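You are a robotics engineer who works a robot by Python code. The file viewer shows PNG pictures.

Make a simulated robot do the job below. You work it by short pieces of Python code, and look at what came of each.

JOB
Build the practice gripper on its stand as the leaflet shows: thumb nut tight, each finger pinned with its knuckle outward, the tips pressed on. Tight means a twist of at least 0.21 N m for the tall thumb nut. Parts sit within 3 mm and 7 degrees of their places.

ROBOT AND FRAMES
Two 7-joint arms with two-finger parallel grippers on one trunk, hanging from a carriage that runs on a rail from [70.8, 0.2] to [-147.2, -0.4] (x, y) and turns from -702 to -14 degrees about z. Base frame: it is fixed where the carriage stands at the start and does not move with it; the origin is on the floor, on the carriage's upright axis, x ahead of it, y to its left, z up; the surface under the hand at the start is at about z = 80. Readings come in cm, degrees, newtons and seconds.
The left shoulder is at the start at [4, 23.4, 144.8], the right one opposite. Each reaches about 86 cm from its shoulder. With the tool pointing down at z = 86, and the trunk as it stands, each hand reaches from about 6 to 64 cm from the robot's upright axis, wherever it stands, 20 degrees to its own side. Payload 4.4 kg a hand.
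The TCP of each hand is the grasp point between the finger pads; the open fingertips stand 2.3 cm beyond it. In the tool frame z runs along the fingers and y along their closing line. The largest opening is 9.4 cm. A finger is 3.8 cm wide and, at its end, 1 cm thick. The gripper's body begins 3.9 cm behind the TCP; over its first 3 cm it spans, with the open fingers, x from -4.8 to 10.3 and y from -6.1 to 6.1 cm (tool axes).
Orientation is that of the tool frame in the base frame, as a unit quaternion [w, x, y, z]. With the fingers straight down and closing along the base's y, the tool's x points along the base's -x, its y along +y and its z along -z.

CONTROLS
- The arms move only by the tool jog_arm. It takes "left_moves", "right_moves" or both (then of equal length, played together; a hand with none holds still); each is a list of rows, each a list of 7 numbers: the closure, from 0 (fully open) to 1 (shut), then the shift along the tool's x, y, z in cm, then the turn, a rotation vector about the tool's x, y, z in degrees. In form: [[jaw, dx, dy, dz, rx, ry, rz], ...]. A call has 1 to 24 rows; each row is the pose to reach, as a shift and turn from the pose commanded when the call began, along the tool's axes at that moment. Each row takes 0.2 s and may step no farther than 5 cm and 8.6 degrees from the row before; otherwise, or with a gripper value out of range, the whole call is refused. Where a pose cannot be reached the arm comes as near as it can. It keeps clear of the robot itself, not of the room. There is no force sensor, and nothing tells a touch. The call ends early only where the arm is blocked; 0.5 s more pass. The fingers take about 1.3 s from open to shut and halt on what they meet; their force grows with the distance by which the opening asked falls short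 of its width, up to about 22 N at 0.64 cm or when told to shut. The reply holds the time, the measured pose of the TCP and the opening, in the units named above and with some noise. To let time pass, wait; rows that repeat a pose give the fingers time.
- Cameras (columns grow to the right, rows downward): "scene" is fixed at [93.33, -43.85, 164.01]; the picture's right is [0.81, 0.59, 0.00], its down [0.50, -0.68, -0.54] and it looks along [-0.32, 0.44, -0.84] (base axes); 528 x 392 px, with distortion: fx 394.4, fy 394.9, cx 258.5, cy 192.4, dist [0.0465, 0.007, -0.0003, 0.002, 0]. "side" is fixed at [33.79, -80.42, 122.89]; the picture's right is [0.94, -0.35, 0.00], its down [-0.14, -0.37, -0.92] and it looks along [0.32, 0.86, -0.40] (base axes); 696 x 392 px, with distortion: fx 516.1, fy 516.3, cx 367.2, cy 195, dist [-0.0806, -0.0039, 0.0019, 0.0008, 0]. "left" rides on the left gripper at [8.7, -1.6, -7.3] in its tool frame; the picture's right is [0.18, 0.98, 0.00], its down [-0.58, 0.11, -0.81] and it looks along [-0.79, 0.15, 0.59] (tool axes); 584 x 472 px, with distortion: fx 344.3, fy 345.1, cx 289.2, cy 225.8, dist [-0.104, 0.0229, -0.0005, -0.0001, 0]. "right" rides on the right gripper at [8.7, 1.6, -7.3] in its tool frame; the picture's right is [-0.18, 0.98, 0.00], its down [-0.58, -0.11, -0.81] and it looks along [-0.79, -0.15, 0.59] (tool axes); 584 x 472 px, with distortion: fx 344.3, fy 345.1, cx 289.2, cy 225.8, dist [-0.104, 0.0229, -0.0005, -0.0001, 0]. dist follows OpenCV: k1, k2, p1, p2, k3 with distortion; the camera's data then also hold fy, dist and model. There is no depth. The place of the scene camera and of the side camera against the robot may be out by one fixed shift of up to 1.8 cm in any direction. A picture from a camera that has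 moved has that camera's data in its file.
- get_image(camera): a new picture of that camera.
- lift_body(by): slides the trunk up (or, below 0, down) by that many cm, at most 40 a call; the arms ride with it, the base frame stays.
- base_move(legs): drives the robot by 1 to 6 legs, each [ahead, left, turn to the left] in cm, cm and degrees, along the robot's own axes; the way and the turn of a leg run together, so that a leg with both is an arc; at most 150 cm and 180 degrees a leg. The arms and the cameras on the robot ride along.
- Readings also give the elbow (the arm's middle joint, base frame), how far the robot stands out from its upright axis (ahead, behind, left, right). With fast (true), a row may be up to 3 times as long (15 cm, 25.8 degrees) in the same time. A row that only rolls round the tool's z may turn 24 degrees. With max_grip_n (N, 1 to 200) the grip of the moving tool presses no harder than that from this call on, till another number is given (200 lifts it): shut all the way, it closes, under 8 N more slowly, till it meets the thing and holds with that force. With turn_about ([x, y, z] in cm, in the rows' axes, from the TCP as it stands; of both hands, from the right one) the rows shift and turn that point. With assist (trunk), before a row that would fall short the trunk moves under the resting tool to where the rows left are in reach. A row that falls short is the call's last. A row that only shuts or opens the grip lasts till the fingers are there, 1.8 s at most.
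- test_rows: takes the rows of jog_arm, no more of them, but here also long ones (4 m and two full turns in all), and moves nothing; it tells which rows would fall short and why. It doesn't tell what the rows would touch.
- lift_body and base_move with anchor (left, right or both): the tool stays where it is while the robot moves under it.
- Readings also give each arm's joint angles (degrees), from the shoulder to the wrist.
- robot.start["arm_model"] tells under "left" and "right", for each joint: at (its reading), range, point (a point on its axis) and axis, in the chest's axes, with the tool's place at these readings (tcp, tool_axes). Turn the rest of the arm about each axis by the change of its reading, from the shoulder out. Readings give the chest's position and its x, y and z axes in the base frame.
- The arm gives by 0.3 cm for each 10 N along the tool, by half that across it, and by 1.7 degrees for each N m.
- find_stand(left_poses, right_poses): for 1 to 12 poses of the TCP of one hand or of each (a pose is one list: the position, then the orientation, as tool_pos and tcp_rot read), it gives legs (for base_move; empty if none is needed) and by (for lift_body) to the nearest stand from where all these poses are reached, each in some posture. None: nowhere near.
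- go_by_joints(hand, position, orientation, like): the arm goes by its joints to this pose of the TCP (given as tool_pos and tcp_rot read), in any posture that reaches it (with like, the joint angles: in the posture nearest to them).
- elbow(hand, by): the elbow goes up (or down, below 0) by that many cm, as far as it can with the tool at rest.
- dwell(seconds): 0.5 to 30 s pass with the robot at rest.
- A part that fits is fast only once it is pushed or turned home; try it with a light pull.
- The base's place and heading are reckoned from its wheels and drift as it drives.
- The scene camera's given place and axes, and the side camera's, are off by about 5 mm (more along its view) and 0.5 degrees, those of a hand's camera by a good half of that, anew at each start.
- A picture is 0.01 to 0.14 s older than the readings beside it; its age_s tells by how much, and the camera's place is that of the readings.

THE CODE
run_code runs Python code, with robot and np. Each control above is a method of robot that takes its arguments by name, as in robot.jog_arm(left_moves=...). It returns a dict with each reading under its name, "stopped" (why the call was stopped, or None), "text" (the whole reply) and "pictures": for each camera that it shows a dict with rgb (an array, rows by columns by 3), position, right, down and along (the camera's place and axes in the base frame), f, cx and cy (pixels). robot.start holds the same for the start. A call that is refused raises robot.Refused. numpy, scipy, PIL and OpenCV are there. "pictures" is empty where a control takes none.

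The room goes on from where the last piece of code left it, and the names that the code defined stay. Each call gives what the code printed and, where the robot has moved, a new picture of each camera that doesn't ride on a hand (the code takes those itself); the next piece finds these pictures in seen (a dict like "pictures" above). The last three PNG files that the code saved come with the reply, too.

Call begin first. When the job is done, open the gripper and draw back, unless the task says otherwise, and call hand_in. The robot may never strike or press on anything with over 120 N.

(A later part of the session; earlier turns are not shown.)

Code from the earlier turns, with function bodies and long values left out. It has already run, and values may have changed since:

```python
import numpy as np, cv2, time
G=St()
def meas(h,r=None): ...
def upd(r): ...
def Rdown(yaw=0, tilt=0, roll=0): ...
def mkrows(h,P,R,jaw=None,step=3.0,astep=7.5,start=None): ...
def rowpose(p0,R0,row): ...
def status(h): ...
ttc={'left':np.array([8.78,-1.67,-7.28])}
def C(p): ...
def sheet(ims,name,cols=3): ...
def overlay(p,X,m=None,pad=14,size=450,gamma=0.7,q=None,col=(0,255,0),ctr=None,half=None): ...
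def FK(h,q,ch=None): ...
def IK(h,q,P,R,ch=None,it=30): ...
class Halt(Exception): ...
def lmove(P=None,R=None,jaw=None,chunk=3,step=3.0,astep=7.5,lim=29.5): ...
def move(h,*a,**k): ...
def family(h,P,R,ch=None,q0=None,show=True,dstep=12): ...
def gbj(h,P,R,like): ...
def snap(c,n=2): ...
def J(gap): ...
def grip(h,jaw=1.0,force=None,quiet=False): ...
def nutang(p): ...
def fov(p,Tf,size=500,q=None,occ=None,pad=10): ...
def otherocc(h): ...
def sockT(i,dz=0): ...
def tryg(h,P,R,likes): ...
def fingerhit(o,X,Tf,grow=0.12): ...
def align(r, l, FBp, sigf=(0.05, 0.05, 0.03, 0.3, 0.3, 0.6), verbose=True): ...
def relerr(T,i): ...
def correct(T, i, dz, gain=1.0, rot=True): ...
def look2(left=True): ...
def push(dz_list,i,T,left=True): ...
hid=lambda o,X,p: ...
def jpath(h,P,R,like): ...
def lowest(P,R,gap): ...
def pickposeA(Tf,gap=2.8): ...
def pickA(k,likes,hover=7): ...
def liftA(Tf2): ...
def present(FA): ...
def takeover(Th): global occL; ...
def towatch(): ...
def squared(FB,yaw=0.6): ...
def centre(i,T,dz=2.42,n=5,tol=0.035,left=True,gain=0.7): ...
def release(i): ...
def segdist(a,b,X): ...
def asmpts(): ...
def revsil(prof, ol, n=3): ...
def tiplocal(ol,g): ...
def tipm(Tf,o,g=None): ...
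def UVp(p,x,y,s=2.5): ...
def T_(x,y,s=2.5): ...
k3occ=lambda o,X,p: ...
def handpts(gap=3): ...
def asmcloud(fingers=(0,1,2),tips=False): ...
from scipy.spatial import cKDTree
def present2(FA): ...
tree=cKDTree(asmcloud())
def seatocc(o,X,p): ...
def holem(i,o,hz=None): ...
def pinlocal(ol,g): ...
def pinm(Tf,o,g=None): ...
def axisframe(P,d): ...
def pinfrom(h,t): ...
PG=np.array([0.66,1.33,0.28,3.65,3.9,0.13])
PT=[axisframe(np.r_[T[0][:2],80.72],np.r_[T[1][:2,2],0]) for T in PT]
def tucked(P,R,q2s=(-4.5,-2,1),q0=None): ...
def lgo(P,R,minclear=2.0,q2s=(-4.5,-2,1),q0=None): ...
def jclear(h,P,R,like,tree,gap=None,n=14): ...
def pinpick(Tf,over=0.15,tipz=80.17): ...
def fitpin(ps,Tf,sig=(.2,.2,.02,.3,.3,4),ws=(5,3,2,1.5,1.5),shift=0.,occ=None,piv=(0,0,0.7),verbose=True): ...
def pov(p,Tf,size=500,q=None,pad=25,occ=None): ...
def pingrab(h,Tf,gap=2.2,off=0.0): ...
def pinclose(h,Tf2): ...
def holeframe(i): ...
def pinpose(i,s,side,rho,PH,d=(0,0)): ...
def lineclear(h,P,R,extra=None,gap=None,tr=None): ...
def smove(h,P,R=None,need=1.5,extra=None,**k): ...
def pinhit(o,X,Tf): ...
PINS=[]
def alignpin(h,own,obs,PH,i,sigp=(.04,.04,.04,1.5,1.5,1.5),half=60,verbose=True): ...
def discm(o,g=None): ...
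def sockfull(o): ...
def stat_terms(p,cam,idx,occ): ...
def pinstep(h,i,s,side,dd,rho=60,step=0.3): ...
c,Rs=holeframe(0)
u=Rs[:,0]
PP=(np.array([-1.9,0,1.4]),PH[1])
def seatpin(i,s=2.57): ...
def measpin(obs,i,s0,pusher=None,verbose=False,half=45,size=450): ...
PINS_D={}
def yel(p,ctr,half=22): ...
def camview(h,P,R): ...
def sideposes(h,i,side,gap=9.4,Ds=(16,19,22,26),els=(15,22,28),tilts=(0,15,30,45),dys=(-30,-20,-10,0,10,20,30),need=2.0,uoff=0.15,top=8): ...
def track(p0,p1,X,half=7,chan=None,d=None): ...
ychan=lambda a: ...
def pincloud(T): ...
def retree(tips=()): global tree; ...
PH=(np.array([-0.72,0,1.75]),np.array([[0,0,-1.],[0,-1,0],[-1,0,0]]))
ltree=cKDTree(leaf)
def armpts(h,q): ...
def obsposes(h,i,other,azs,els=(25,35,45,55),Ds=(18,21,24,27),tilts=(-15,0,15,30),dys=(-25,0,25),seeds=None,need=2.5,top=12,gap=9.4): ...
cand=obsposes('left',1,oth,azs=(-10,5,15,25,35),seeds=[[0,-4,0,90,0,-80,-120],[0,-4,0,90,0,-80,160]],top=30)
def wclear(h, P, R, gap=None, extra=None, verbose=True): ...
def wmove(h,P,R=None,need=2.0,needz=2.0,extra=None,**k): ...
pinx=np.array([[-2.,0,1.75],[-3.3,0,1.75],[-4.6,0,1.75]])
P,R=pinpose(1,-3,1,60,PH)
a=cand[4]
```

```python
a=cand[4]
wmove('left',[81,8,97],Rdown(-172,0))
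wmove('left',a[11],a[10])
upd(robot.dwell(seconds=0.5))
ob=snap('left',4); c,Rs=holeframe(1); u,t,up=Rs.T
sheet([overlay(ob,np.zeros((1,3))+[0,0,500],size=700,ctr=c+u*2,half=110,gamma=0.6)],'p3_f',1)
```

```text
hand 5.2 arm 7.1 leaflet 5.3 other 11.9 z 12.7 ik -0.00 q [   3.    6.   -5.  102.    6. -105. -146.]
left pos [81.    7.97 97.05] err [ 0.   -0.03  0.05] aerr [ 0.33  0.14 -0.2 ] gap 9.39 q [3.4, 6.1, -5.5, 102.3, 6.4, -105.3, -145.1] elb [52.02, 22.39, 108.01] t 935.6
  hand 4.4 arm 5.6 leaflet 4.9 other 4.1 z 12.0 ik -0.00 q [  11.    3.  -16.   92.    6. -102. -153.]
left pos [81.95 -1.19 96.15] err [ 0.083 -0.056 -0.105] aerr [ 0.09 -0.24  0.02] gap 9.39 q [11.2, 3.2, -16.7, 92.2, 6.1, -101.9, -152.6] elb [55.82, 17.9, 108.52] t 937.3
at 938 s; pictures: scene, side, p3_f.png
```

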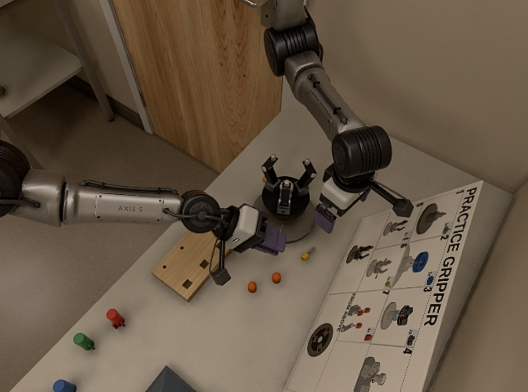

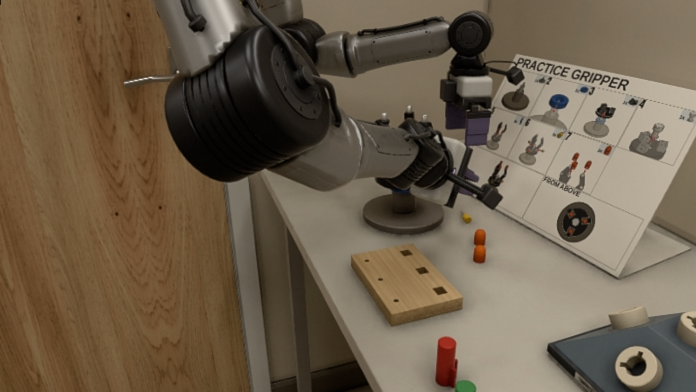

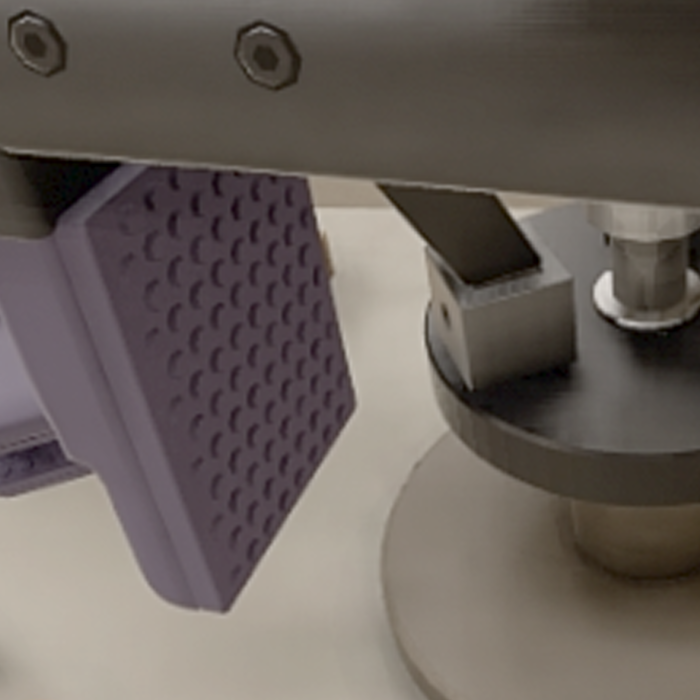

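```python
o_=G.cmd['left'][0]+G.cmd['left'][1]@ttc['left']; R=Rdown(-176); P=o_-R@ttc['left']
wmove('left',P,R)
dd=[0,0.0]
P,R=pinpose(1,-0.6,1,60,PH,dd); wmove('right',P,R,need=1.0,step=0.8); upd(robot.dwell(seconds=0.5))
own=snap('right',3); ob=snap('left',5)
tip,ax,x,ims=alignpin('right',own,ob,PH,1,sigp=(.1,.1,.1,1.5,1.5,1.5))
sheet(ims+[overlay(ob,np.zeros((1,3))+[0,0,500],size=600,ctr=c+u*1.5,half=48,gamma=0.6)],'p3_g',3)
```

```text
hand 5.0 arm 5.8 leaflet 4.9 other 3.8 z 12.0 ik -0.00 q [  12.   -2.  -14.   89.    1. -102. -141.]
left pos [82.2  -3.33 96.23] err [ 0.042 -0.038 -0.025] aerr [ 0.12 -0.11  0.24] gap 9.39 q [12.2, -1.3, -14.6, 89.5, 1.7, -101.6, -140.6] elb [55.64, 15.31, 108.84] t 938.6
  hand 2.7 arm 3.8 leaflet 14.3 other 3.9 z 6.2 ik -0.00 q [ 20.  22. -73.  86. -22. -20. -35.]
right pos [ 72.88 -11.47  90.97] err [ 0.03  -0.019  0.095] aerr [-0.14  0.01 -0.02] gap 1.23 q [19.6, 21.8, -73.6, 86.4, -21.8, -20.6, -35.1] elb [37.95, -38.11, 111.27] t 939.6
n [3, 0, 32, 1, 90, 0, 19, 34] mad 0.284
depth -0.70 tip t 0.142 up -0.084 axis t -0.4 up 0.5 hand [ 0.14 -0.07 -0.05] inhand [ 0.05  0.05 -0.06  0.55  0.28  0.4 ] obs [ 0.22 -0.02 -0.05]
at 940 s; pictures: scene, side, p3_g.png
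```

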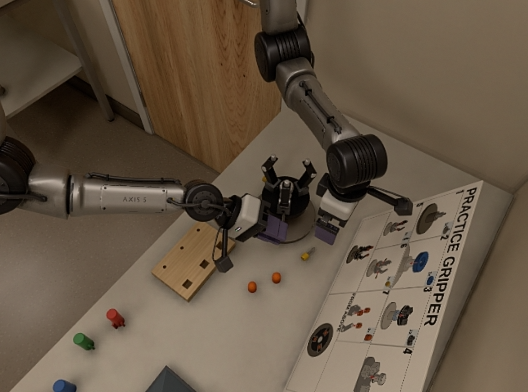

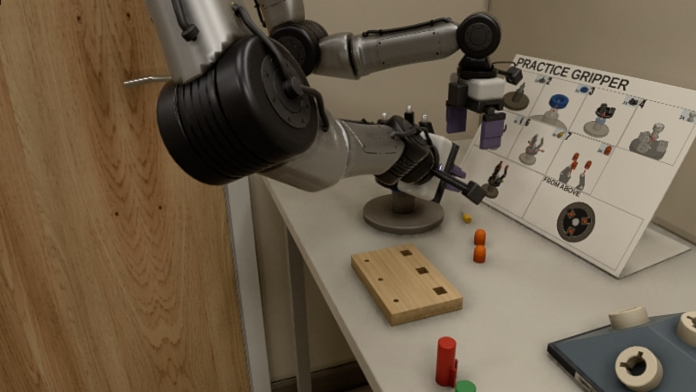

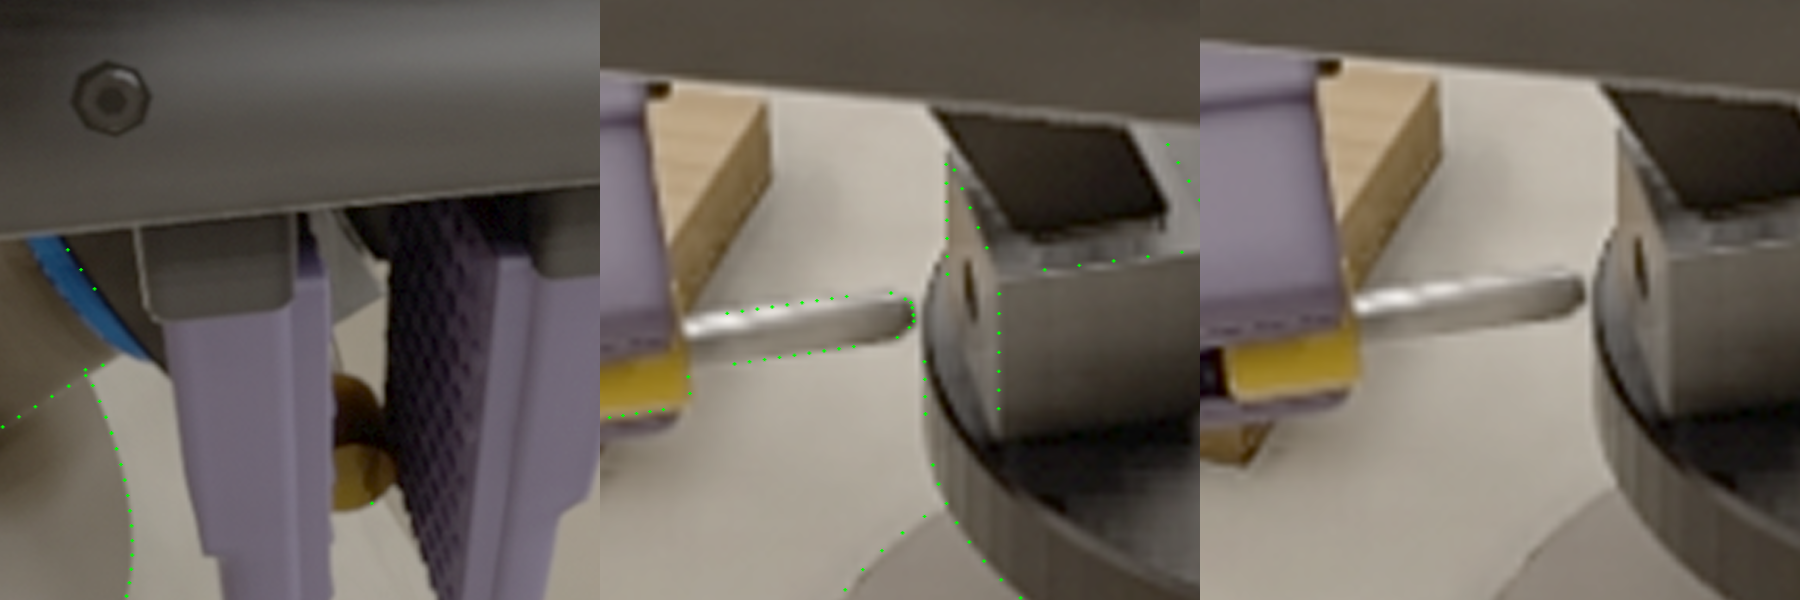

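```python
dd=[-0.15,0.11]
ims=[]
for s in (-0.9,-0.25,0.05):
    tip,ax,x,im=pinstep('right',1,s,1,dd); ims.append(im)
sheet(ims,'p3_h',3)
```

```text
asked -0.90 depth -0.98 tip t 0.072 up 0.034 axis t 0.2 up 0.5 hand [ 0.19  0.02 -0.09] inhand [ 0.03  0.01 -0.01  0.49  0.25 -0.18] obs [ 0.22 -0.02 -0.06]
asked -0.25 depth -0.33 tip t 0.006 up -0.055 axis t -0.0 up -0.1 hand [ 0.15 -0.01 -0.13] inhand [ 0.03  0.01 -0.03 -0.03 -0.02  0.04] obs [ 0.23 -0.02 -0.04]
asked 0.05 depth -0.07 tip t 0.062 up -0.058 axis t -0.4 up 0.1 hand [ 0.23 -0.   -0.14] inhand [ 0.03  0.01 -0.03  0.21  0.11  0.39] obs [ 0.23 -0.02 -0.04]
at 944 s; pictures: scene, side, p3_h.png
```

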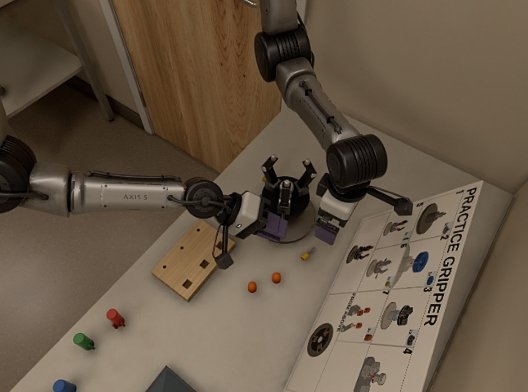

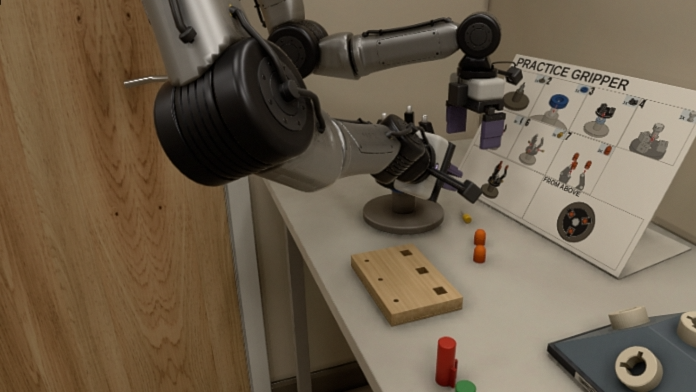

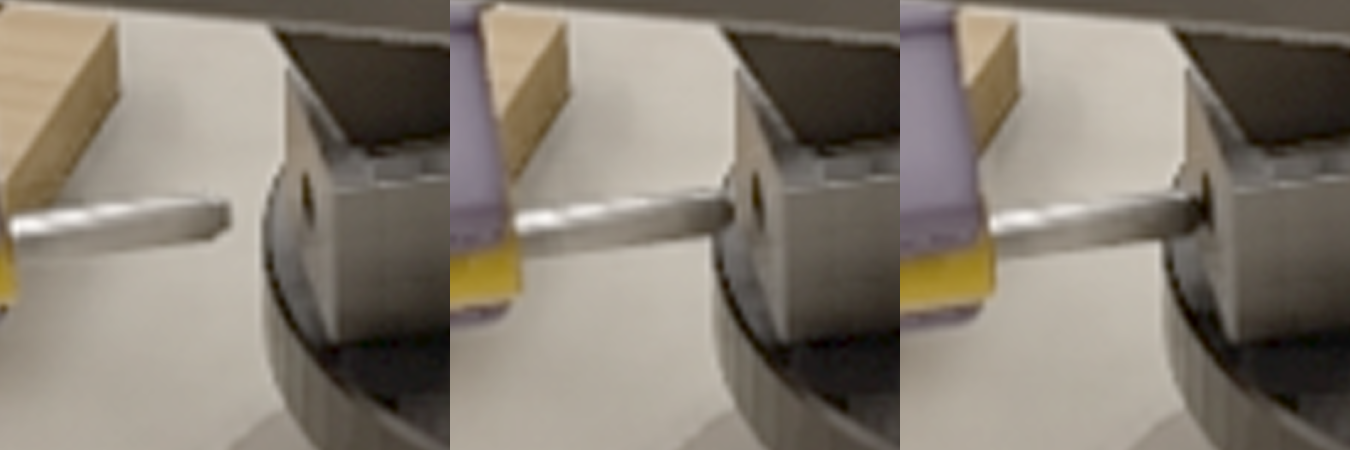

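```python
dd=[-0.21,0.18]
ims=[]
for s in (-0.4,0.1,0.45,0.85,1.3):
    tip,ax,x,im=pinstep('right',1,s,1,dd,step=0.2); ims.append(im)
    if -tip[0]<s-0.27: print('lag'); break
status('right')
sheet(ims,'p3_i',3)
```

```text
asked -0.40 depth -0.50 tip t -0.062 up 0.099 axis t -0.3 up 0.5 hand [ 0.16 -0.02 -0.09] inhand [ 0.03  0.01 -0.02  0.48  0.25  0.27] obs [ 0.23 -0.02 -0.05]
asked 0.10 depth -0.01 tip t -0.138 up 0.055 axis t -0.6 up 0.2 hand [ 0.12 -0.04 -0.11] inhand [ 0.03  0.   -0.03  0.28  0.14  0.65] obs [ 0.24 -0.02 -0.03]
asked 0.45 depth 0.34 tip t -0.096 up 0.041 axis t -0.4 up 0.3 hand [ 0.14 -0.04 -0.12] inhand [ 0.03  0.01 -0.03  0.35  0.18  0.38] obs [ 0.24 -0.02 -0.03]
asked 0.85 depth 0.77 tip t -0.060 up 0.034 axis t -0.3 up 0.1 hand [ 0.15 -0.   -0.11] inhand [ 0.03  0.01 -0.04  0.13  0.06  0.27] obs [ 0.24 -0.02 -0.02]
asked 1.30 depth 1.23 tip t -0.095 up 0.044 axis t -0.6 up 0.4 hand [ 0.13 -0.01 -0.12] inhand [ 0.03  0.02 -0.03  0.41  0.21  0.64] obs [ 0.24 -0.01 -0.02]
right pos [71.8  -9.8  91.01] err [ 0.006  0.058 -0.045] aerr [-0.09  0.1   0.03] gap 1.23 q [17.9, 20.8, -73.4, 87.7, -23.1, -22.3, -35.5] elb [37.33, -37.28, 110.96] t 950.7
at 951 s; pictures: scene, side, p3_i.png
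```

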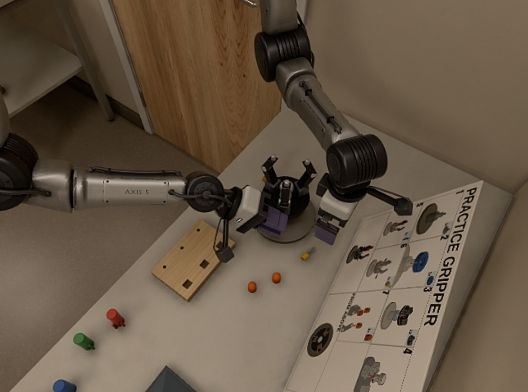

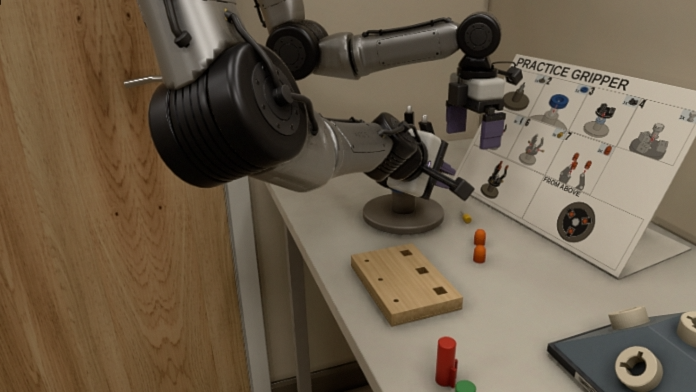

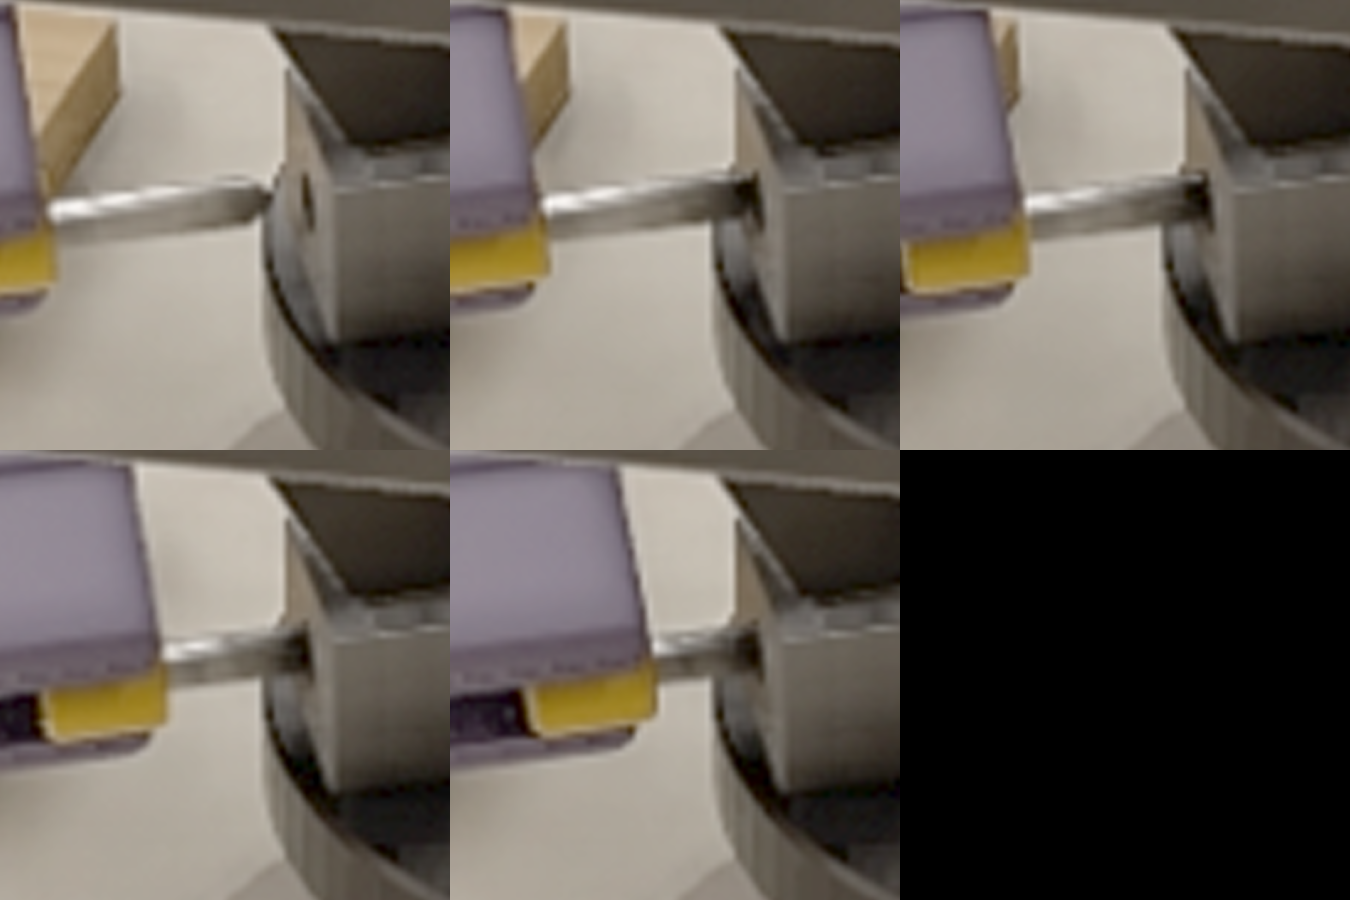

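```python
dd=[-0.16,0.14]
ims=[]
for s in (1.7,2.15):
    tip,ax,x,im=pinstep('right',1,s,1,dd,step=0.2); ims.append(im)
    if -tip[0]<s-0.27: raise Halt('lag')
grip('right',J(2.0))
P,R=pinpose(1,0.1,1,60,PH,dd); move('right',P,R,step=0.4,quiet=True); grip('right',1,quiet=True)
P,R=pinpose(1,1.6,1,60,PP,dd); move('right',P,R,step=0.4,quiet=True); upd(robot.dwell(seconds=0.5))
b0=snap('left',6); d,im=measpin(b0,1,2.1,'right'); ims.append(im)
sheet(ims,'p3_j',3)
```

```text
asked 1.70 depth 1.59 tip t -0.124 up 0.027 axis t -0.5 up -0.0 hand [ 0.08 -0.08 -0.08] inhand [ 0.03  0.01 -0.03  0.07  0.04  0.48] obs [ 0.23 -0.01 -0.03]
asked 2.15 depth 2.01 tip t -0.110 up 0.047 axis t -0.2 up 0.0 hand [ 0.09 -0.12 -0.09] inhand [ 0.03  0.02 -0.01  0.07  0.03  0.23] obs [ 0.26 -0.02 -0.01]
grip right gap 1.97
pin depth 1.97 +-0.02 [ 0.03 -0.04  2.56  2.13] cam [ 0.3  -0.03  0.05 -0.14 -0.03 -0.12]
at 959 s; pictures: scene, side, p3_j.png
```

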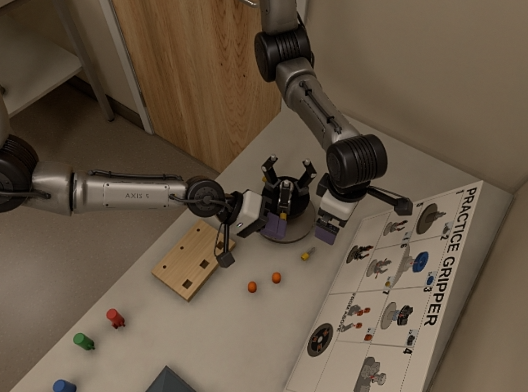

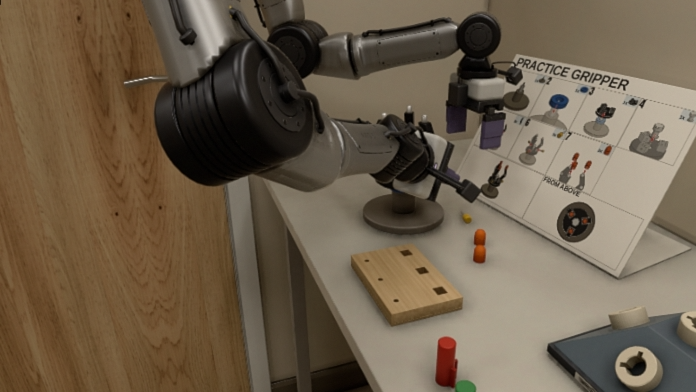

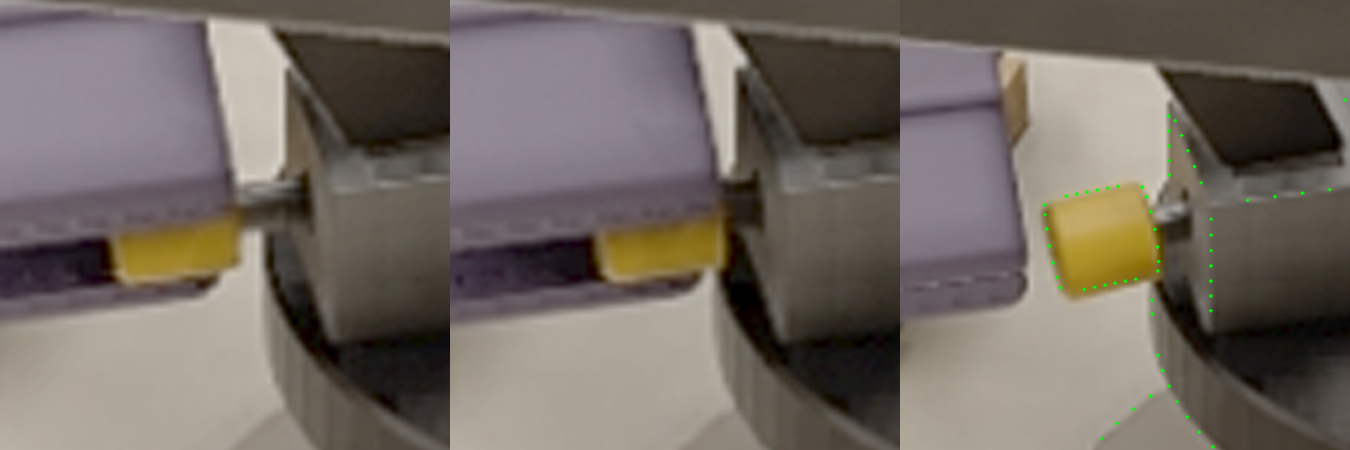

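```python
def pushhome(h,i,side,dd,b0,ss,PP=PP,rho=60,lim=0.1):
    oh='left' if h=='right' else 'right'; c,Rs=holeframe(i); u,t,up=Rs.T; seq=[]; sg=np.sign((C(b0)['position']-c)@t)
    for s in ss:
        P,R=pinpose(i,s,side,rho,PP,dd); move(h,P,R,step=0.15,quiet=True); upd(robot.dwell(seconds=0.5))
        o=snap(oh,5); seq.append(o)
        a=track(b0,o,c+u*0.75+up*0.2+sg*t*0.5,5,ychan,-u); b=track(b0,o,c-u*2.45+sg*t*1.35+up*0.3,6,None,-u); b2=track(b0,o,c+sg*t*1.35+up*0.3,5,None,-u)
        print(s,'lag %.2f'%((meas(h)[0]-P)@u),'pin %.2f (%.2f)'%a,'sock %.2f (%.2f)'%b,'sock2 %.2f (%.2f)'%b2)
        if min(b[0],b2[0])>lim: break
    return seq
seq=pushhome('right',1,1,dd,b0,(2.1,2.3,2.45,2.6,2.72,2.84,2.96))
sheet([overlay(o_,np.zeros((1,3))+[0,0,500],size=450,ctr=c+u*0.2,half=40,gamma=0.55) for o_ in [b0]+seq],'p3_k',4)
```

```text
2.1 lag 0.00 pin 0.10 (0.98) sock 0.01 (1.00) sock2 0.01 (0.98)
2.3 lag 0.01 pin 0.29 (0.95) sock 0.00 (1.00) sock2 0.04 (0.90)
2.45 lag 0.01 pin 0.45 (0.85) sock 0.00 (1.00) sock2 0.02 (0.87)
2.6 lag 0.07 pin 0.63 (0.77) sock 0.04 (1.00) sock2 0.15 (0.88)
2.72 lag 0.18 pin 0.63 (0.78) sock 0.07 (1.00) sock2 0.09 (0.84)
2.84 lag 0.29 pin 0.69 (0.78) sock 0.10 (1.00) sock2 0.20 (0.84)
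2.96 lag 0.41 pin 0.70 (0.80) sock 0.12 (1.00) sock2 0.14 (0.87)
at 967 s; pictures: scene, side, p3_k.png
```

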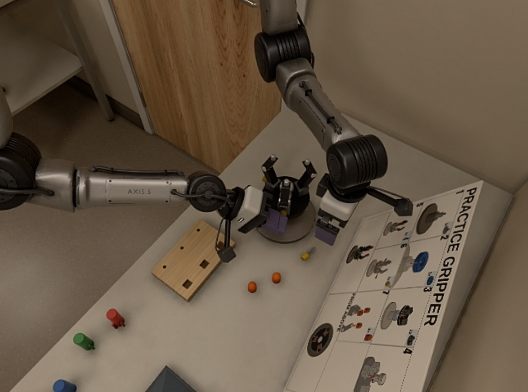

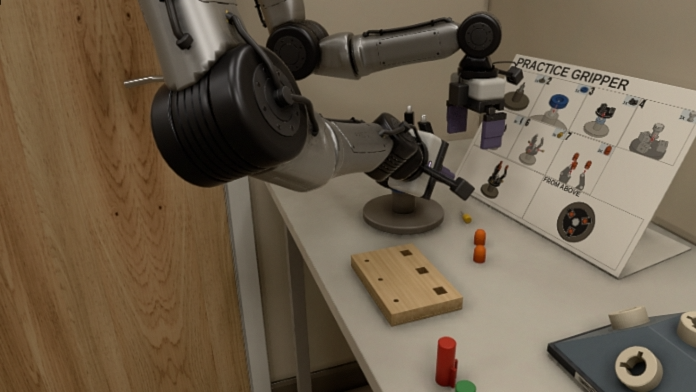

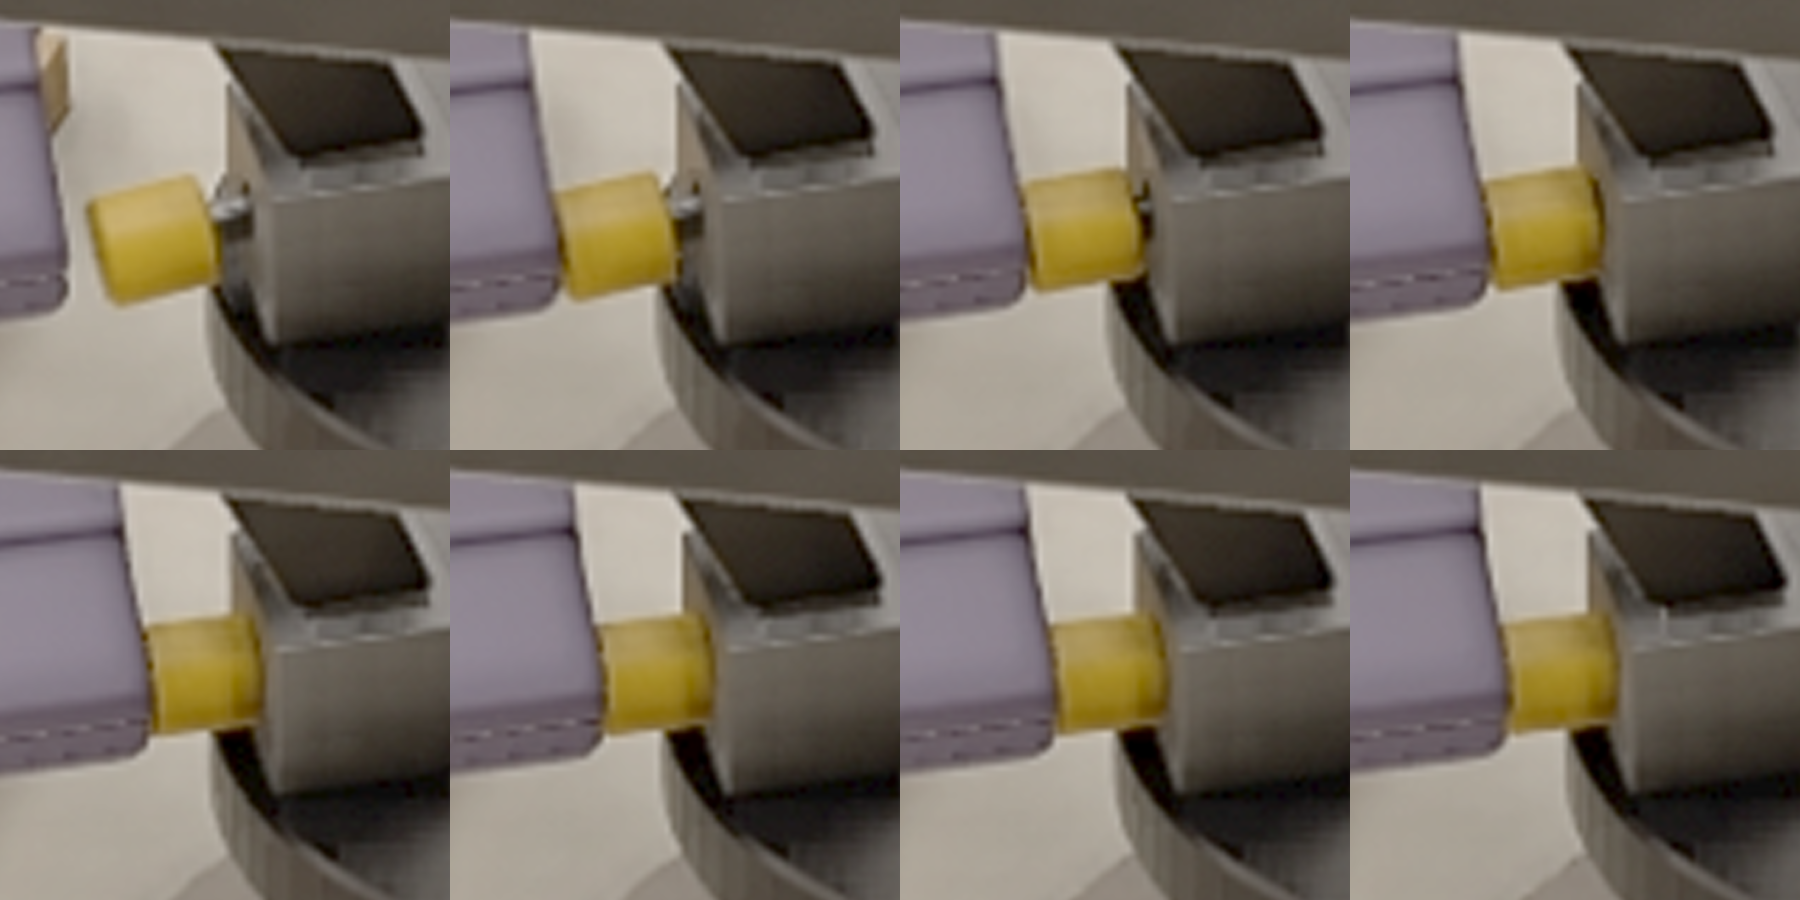

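```python
P,R=pinpose(1,2.3,1,60,PP,dd); move('right',P,R,step=0.15,quiet=True)
P,R=pinpose(1,-1,1,60,PP,dd); move('right',P,R,step=0.6,quiet=True); upd(robot.dwell(seconds=0.5))
o=snap('left',8); d,im=measpin(o,1,2.5,'right',size=600,half=36)
sheet([im,overlay(o,np.zeros((1,3))+[0,0,500],size=600,ctr=c+u*0.2,half=30,gamma=0.55),overlay(o,np.zeros((1,3))+[0,0,500],size=600,ctr=c-u*3,half=90,gamma=0.55)],'p3_l',3)
```

```text
pin depth 2.47 +-0.02 [ 0.02 -0.02  1.88  1.06] cam [ 0.29 -0.03 -0.   -0.09  0.01 -0.04]
at 970 s; pictures: scene, side, p3_l.png
```

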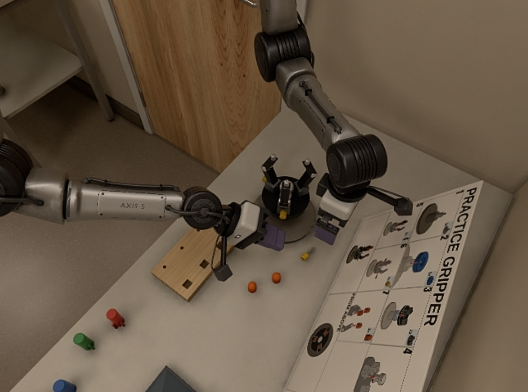

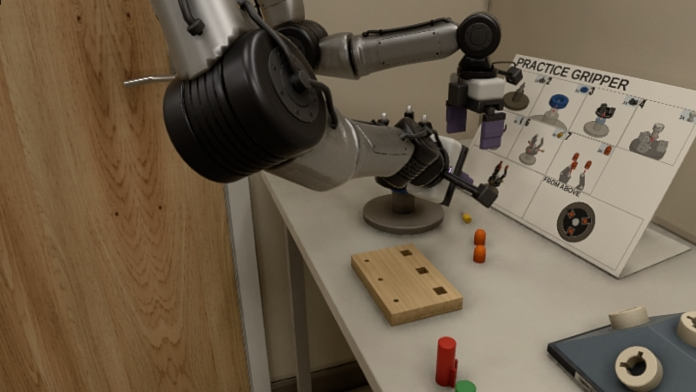

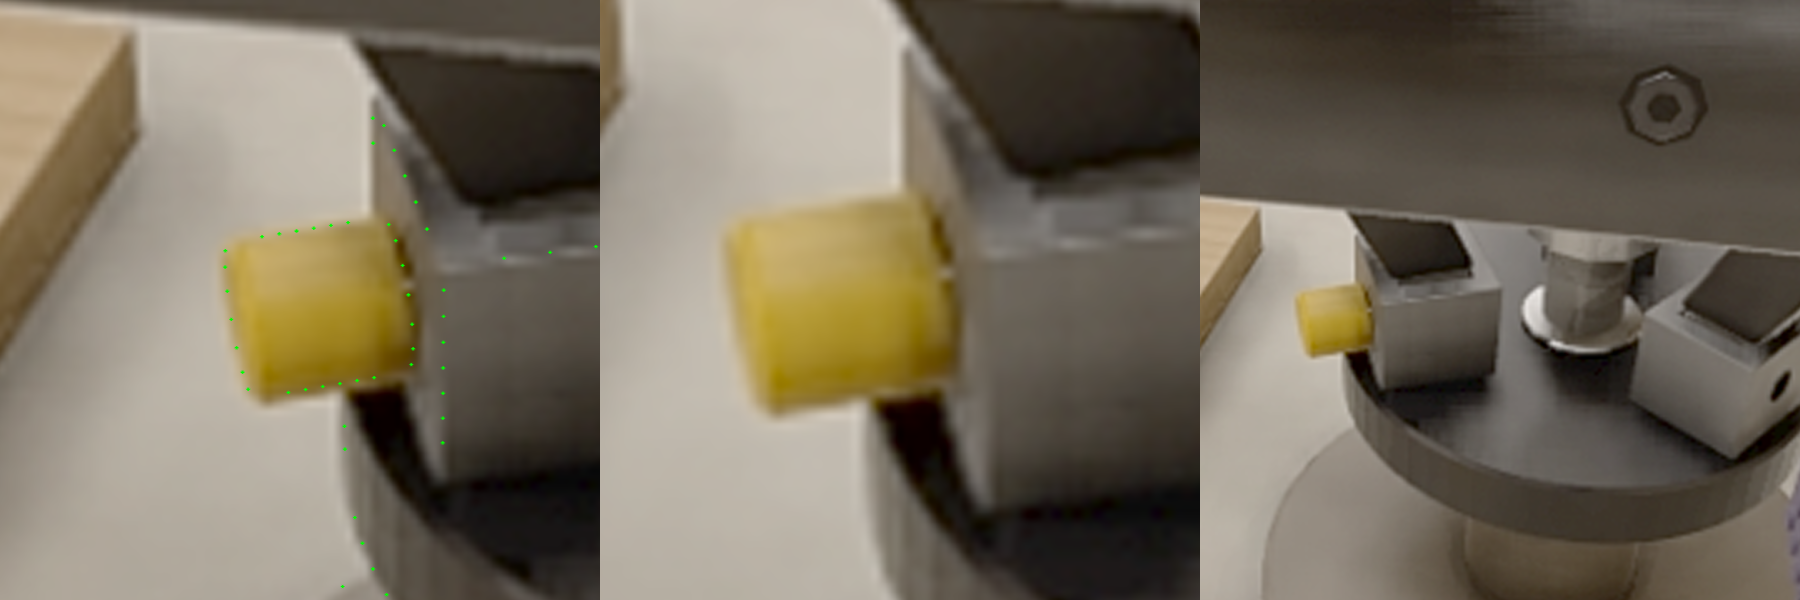

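```python
PINS.append(seatpin(1,2.47)); PINS_D[1]=PINS[-1]; retree()
P,R=pinpose(1,-3,1,60,PP,dd)
wmove('right',P+[-2,-4,3],R,need=1.2)
wmove('right',[62,-27,99],Rdown(70,10,0))
def rollpick(Tf,roll,over=0.15,tipz=80.17,gap=1.9):
    d=Tf[1][:,2].copy(); d[2]=0; d/=np.linalg.norm(d); R=Rdown(np.degrees(np.arctan2(d[1],d[0])),0,roll)
    hz=2.3-((80.72-tipz)-abs(np.sin(np.radians(roll)))*(gap/2+0.5))/np.cos(np.radians(roll))
    ph=np.array([-(1.9+over-PG[1]),0,hz]); return np.r_[Tf[0][:2],80.72]-R@ph,R,ph
for roll in(0,5,8):
    P,R,ph=rollpick(PT[0],roll); print('roll',roll,P,ph,'wrist',P-16.2*R[:,2]); W=P+handpts(2)@R.T; print(' hand clear %.1f leaflet %.1f'%(tree.query(W)[0].min(),ltree.query(W)[0].min()))
    for q0 in([20,0,-20,60,0,-70,120],[20,0,-20,60,0,-70,-170]):
        L=family('left',P,R,q0=q0,show=False,dstep=14)
        for q,el in L[::2]:
            A=armpts('left',q); print('   ',q.round(0),el.round(0),'arm clear %.1f'%(tree.query(A[:14])[0].min()-5.5))
        print()
```

```text
hand 4.0 arm 5.6 leaflet 14.7 other 4.8 z 6.8 ik -0.00 q [ 24.  32. -75.  93. -16. -19. -35.]
right pos [ 72.66 -18.37  93.84] err [0.045 0.199 0.   ] aerr [-0.09  0.1   0.03] gap 0.01 q [24.1, 31.8, -75.2, 93.4, -15.4, -18.9, -34.8] elb [37.24, -44.33, 114.65] t 971.5
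  hand 9.0 arm 11.1 leaflet 18.1 other 8.2 z 9.8 ik -0.00 q [ 39.  45. -81. 113.  50. -70. -21.]
right pos [ 62.14 -26.96  99.  ] err [0.14 0.04 0.  ] aerr [ 0.11 -0.15 -0.04] gap 0.01 q [40.2, 44.6, -81.7, 113.6, 50.3, -69.9, -20.5] elb [38.84, -52.43, 122.93] t 974.0
roll 0 [79.106 -9.335 82.47 ] [-0.72  0.    1.75] wrist [79.106 -9.335 98.67 ]
 hand clear 1.2 leaflet 5.6
    [  65.   -1. -146.   58.   94.  -31.  168.] [ 76.   7. 127.] arm clear 1.8
    [  59.    6. -128.   58.   78.  -41.  167.] [ 76.  11. 124.] arm clear 1.7
    [  51.   10. -109.   58.   64.  -51.  162.] [ 74.  15. 120.] arm clear 1.4
    [ 42.  12. -89.  58.  51. -59. 156.] [ 71.  16. 117.] arm clear 0.7
    [ 33.  10. -69.  58.  37. -67. 147.] [ 67.  17. 114.] arm clear -0.3
    [ 25.   5. -50.  58.  23. -72. 138.] [ 63.  16. 112.] arm clear -1.7
    [ 18.  -2. -31.  58.   8. -75. 127.] [ 58.  13. 110.] arm clear -2.4
    [ 15. -10. -13.  58.  -7. -75. 116.] [ 55.   9. 110.] arm clear -3.2
    [ 14. -20.   6.  58. -22. -72. 105.] [ 53.   5. 111.] arm clear -3.2

    [  63.    3. -138.   58.   87.  -35.  168.] [ 76.   9. 125.] arm clear 1.8
    [  55.    8. -120.   58.   72.  -45.  165.] [ 75.  13. 122.] arm clear 1.6
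    [  47.   11. -100.   58.   58.  -55.  160.] [ 73.  16. 119.] arm clear 1.1
    [ 37.  11. -80.  58.  45. -63. 152.] [ 69.  17. 116.] arm clear 0.4
    [ 29.   8. -61.  58.  31. -69. 143.] [ 65.  17. 113.] arm clear -1.1
    [ 22.   3. -42.  58.  17. -74. 133.] [ 61.  15. 111.] arm clear -2.1
    [ 17.  -5. -23.  58.   2. -75. 122.] [ 57.  12. 110.] arm clear -2.9
    [ 14. -15.  -5.  58. -13. -74. 111.] [ 54.   8. 110.] arm clear -3.3

roll 5 [79.266 -9.368 82.588] [-0.72   0.     1.875] wrist [80.65  -9.65  98.726]
 hand clear 1.7 leaflet 5.1
    [  64.   -0. -144.   54.  106.  -34.  155.] [ 76.   8. 126.] arm clear 3.2
    [  58.    6. -126.   54.   88.  -43.  157.] [ 75.  11. 123.] arm clear 3.1
    [  51.    9. -107.   54.   72.  -53.  155.] [ 74.  14. 120.] arm clear 2.6
    [ 42.  10. -88.  54.  57. -61. 150.] [ 71.  15. 117.] arm clear 1.9
    [ 34.   9. -68.  54.  42. -69. 143.] [ 67.  16. 114.] arm clear 0.5
    [ 26.   4. -49.  54.  27. -74. 134.] [ 63.  15. 112.] arm clear -0.9
    [ 21.  -3. -30.  54.  12. -78. 125.] [ 60.  12. 111.] arm clear -1.5
    [ 18. -11. -12.  54.  -4. -78. 115.] [ 56.   9. 111.] arm clear -2.5
    [ 17. -19.   7.  54. -20. -76. 105.] [ 54.   5. 112.] arm clear -2.6

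    [  64.   -1. -146.   54.  108.  -33.  155.] [ 76.   7. 126.] arm clear 3.2
    [  59.    5. -128.   54.   90.  -42.  157.] [ 75.  11. 124.] arm clear 3.1
    [  52.    9. -110.   54.   74.  -52.  155.] [ 74.  14. 121.] arm clear 2.6
    [ 43.  10. -90.  54.  59. -60. 150.] [ 71.  15. 117.] arm clear 2.0
    [ 35.   9. -70.  54.  44. -68. 144.] [ 68.  16. 115.] arm clear 0.6
    [ 27.   5. -51.  54.  29. -74. 135.] [ 64.  15. 112.] arm clear -0.8
    [ 21.  -2. -32.  54.  13. -78. 126.] [ 60.  13. 111.] arm clear -1.5
    [ 18. -10. -14.  54.  -3. -78. 116.] [ 57.   9. 111.] arm clear -2.4
    [ 17. -18.   5.  54. -19. -77. 106.] [ 55.   5. 112.] arm clear -2.6

roll 8 [79.372 -9.389 82.649] [-0.72   0.     1.948] wrist [81.581 -9.84  98.692]
 hand clear 2.0 leaflet 4.7
    [  63.   -0. -143.   51.  112.  -37.  148.] [ 75.   8. 126.] arm clear 4.0
    [  58.    5. -125.   51.   93.  -45.  151.] [ 75.  11. 123.] arm clear 3.7
    [  51.    8. -107.   51.   76.  -54.  150.] [ 73.  13. 120.] arm clear 3.3
    [ 43.   9. -87.  51.  61. -63. 146.] [ 71.  15. 117.] arm clear 2.5
    [ 35.   8. -68.  51.  45. -70. 140.] [ 67.  15. 115.] arm clear 1.0
    [ 28.   3. -48.  51.  30. -76. 133.] [ 64.  14. 113.] arm clear -0.3
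    [ 22.  -3. -29.  51.  13. -79. 124.] [ 60.  12. 111.] arm clear -1.0
    [ 20. -11. -11.  51.  -3. -80. 114.] [ 57.   8. 111.] arm clear -1.9
    [ 19. -19.   8.  51. -20. -78. 105.] [ 56.   5. 112.] arm clear -2.0

    [  64.   -1. -145.   51.  115.  -36.  148.] [ 75.   7. 126.] arm clear 4.0
    [  59.    4. -128.   51.   96.  -44.  151.] [ 75.  10. 124.] arm clear 3.8
    [  52.    8. -109.   51.   79.  -53.  151.] [ 74.  13. 121.] arm clear 3.3
    [ 44.   9. -90.  51.  63. -62. 147.] [ 71.  15. 118.] arm clear 2.6
    [ 36.   8. -70.  51.  47. -69. 141.] [ 68.  15. 115.] arm clear 1.2
    [ 28.   4. -51.  51.  32. -75. 134.] [ 64.  14. 113.] arm clear -0.2
    [ 23.  -2. -32.  51.  16. -79. 125.] [ 61.  12. 111.] arm clear -0.9
    [ 20. -10. -13.  51.  -1. -80. 115.] [ 58.   9. 111.] arm clear -1.8
    [ 19. -18.   5.  51. -18. -79. 106.] [ 56.   5. 112.] arm clear -2.0
at 974 s; pictures: scene, side
```

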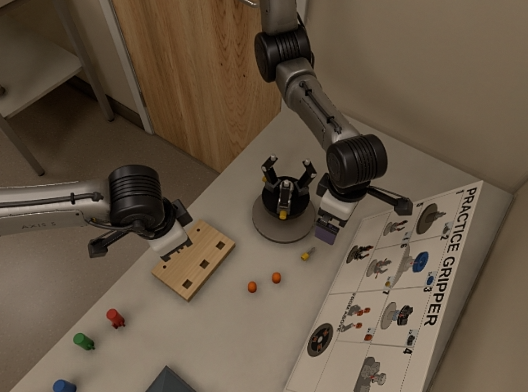

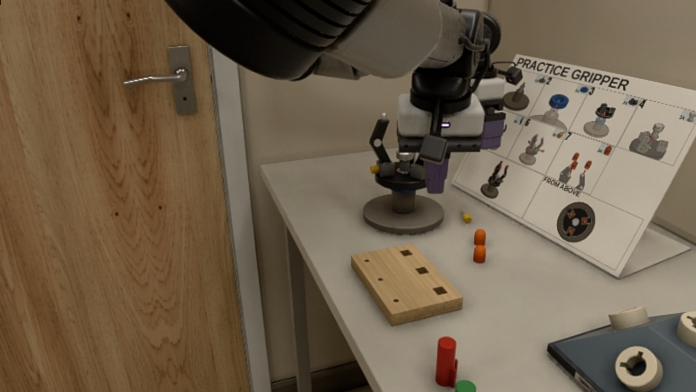

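```python
grip('left',J(3.0),200,quiet=True)
wmove('left',[82.5,-3,101])
P,R,ph=rollpick(PT[0],8); Ptop=P-21.5*R[:,2]; print(Ptop)
L=family('left',Ptop,R,q0=[45,20,-90,95,60,-80,140],dstep=8)
for q,el in L[::3]:
    qq=q.copy(); 
    for s in np.linspace(21.5,0,15): qq,e,el2=IK('left',qq,P-s*R[:,2],R)
    print(q.round(0),el.round(0),'->',qq.round(0),el2.round(0),'%.1f'%(tree.query(armpts('left',qq)[:14])[0].min()-5.5))
```

```text
hand 5.9 arm 6.6 leaflet 5.6 other 19.4 z 13.1 ik -0.00 q [  14.   -1.  -14.   96.    2. -110. -141.]
left pos [ 82.48  -2.97 101.09] err [-0.02  0.03  0.09] aerr [ 0.12 -0.11  0.13] gap 3.02 q [13.9, -0.8, -14.7, 96.1, 2.8, -109.6, -140.2] elb [56.52, 15.23, 109.31] t 976.9
[ 82.304  -9.988 103.94 ]
    [  96.    5. -146.   86.  118.  -38.  159.] [ 81.6   9.3 145.9]
    [  87.   15. -129.   86.  100.  -52.  165.] [ 82.7  14.6 140.9]
    [  75.   21. -109.   86.   85.  -67.  166.] [ 81.9  18.8 134.5]
    [ 61.  23. -89.  86.  72. -81. 163.] [ 79.3  20.9 127.7]
    [ 48.  20. -68.  86.  58. -94. 157.] [ 75.2  20.9 121.4]
    [  36.   14.  -49.   86.   42. -106.  147.] [ 70.1  18.7 116.2]
    [  28.    4.  -32.   86.   24. -114.  134.] [ 64.8  14.6 112.9]
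    [  28.    4.  -32.   86.   24. -114.  134.] [ 64.8  14.6 112.9]
[  96.    5. -146.   86.  118.  -38.  159.] [ 82.   9. 146.] -> [  64.   -1. -145.   51.  114.  -36.  148.] [ 75.   7. 126.] 4.0
[  90.   12. -134.   86.  104.  -48.  164.] [ 83.  13. 142.] -> [  61.    2. -135.   51.  103.  -41.  150.] [ 75.   9. 125.] 3.9
[  81.   18. -120.   86.   92.  -59.  166.] [ 83.  17. 138.] -> [  56.    6. -122.   51.   90.  -47.  151.] [ 75.  11. 123.] 3.6
[  72.   22. -104.   86.   82.  -70.  165.] [ 81.  19. 133.] -> [  51.    8. -108.   51.   78.  -54.  150.] [ 74.  13. 121.] 3.3
[ 61.  23. -89.  86.  72. -81. 163.] [ 79.  21. 128.] -> [ 45.   9. -93.  51.  66. -60. 148.] [ 72.  14. 118.] 2.8
[ 51.  21. -73.  86.  62. -91. 158.] [ 76.  21. 123.] -> [ 39.   9. -79.  51.  54. -66. 144.] [ 69.  15. 116.] 1.9
[  42.   17.  -58.   86.   50. -100.  152.] [ 73.  20. 119.] -> [ 33.   7. -64.  51.  43. -71. 139.] [ 67.  15. 114.] 0.8
[  34.   11.  -44.   86.   38. -108.  144.] [ 69.  18. 115.] -> [ 28.   4. -50.  51.  31. -75. 133.] [ 64.  14. 113.] -0.2
[  28.    4.  -32.   86.   24. -114.  134.] [ 65.  15. 113.] -> [ 24.  -1. -36.  51.  19. -78. 127.] [ 62.  13. 112.] -0.8
at 977 s; pictures: scene, side
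```

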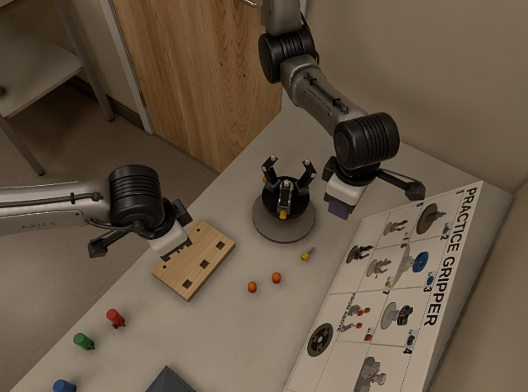

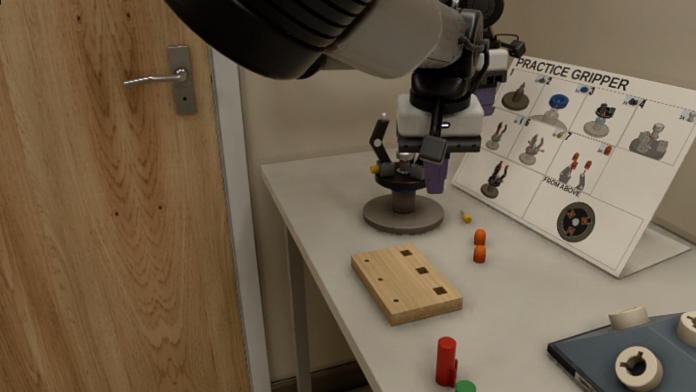

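```python
def jway(h,P,R,like,n=25):
    q,e,el=IK(h,like,np.array(P,float),R,it=80); q0=np.array(G.last[h+'_joint angles']); H=handpts(G.last[h+'_finger_gap']); oh='left' if h=='right' else 'right'
    ot=cKDTree(G.cmd[oh][0]+handpts(G.last[oh+'_finger_gap'])@G.cmd[oh][1].T); at=cKDTree(armpts(oh,np.array(G.last[oh+'_joint angles']))); res=[]
    for t_ in np.linspace(0,1,n):
        qq=q0+(q-q0)*t_; a,b,pts,_=FK(h,qq); W=a+H@b.T; A=armpts(h,qq)
        res.append([tree.query(W)[0].min(),tree.query(A)[0].min()-5.5,min(ltree.query(W)[0].min()-1,ltree.query(A)[0].min()-5.5),min(ot.query(W)[0].min()-2,at.query(W)[0].min()-7,ot.query(A)[0].min()-7,at.query(A)[0].min()-13),W[:,2].min()-82,31-pts[3][1],36-W[:,1].max()])
    m=np.min(res,0); print('  hand %.1f arm %.1f leaflet %.1f other %.1f z %.1f elbow-room %.1f wall %.1f'%tuple(m),'q',q.round(0),'err %.2f'%e); return m,q
m,q=jway('left',Ptop,R,[70,22,-101,86,80,-72,165])
if m[:5].min()>2.5 and m[5]>0: gbj('left',Ptop,R,q)
```

```text
hand 7.8 arm 8.6 leaflet 7.3 other 5.3 z 16.7 elbow-room 11.2 wall 33.6 q [  70.   22. -101.   86.   80.  -72.  165.] err 0.00
gbj ik err 0.0 q [  70.   22. -101.   86.   80.  -72.  165.] max elbow y 19.8 min z 101.0
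left pos [ 82.35  -9.89 103.95] err [0.046 0.098 0.01 ] aerr [0.03 0.15 0.05] gap 3.02 q [67.0, 22.7, -97.4, 86.0, 77.3, -75.0, 164.3] elb [80.33, 20.23, 130.54] t 983.5
at 983 s; pictures: scene, side
```

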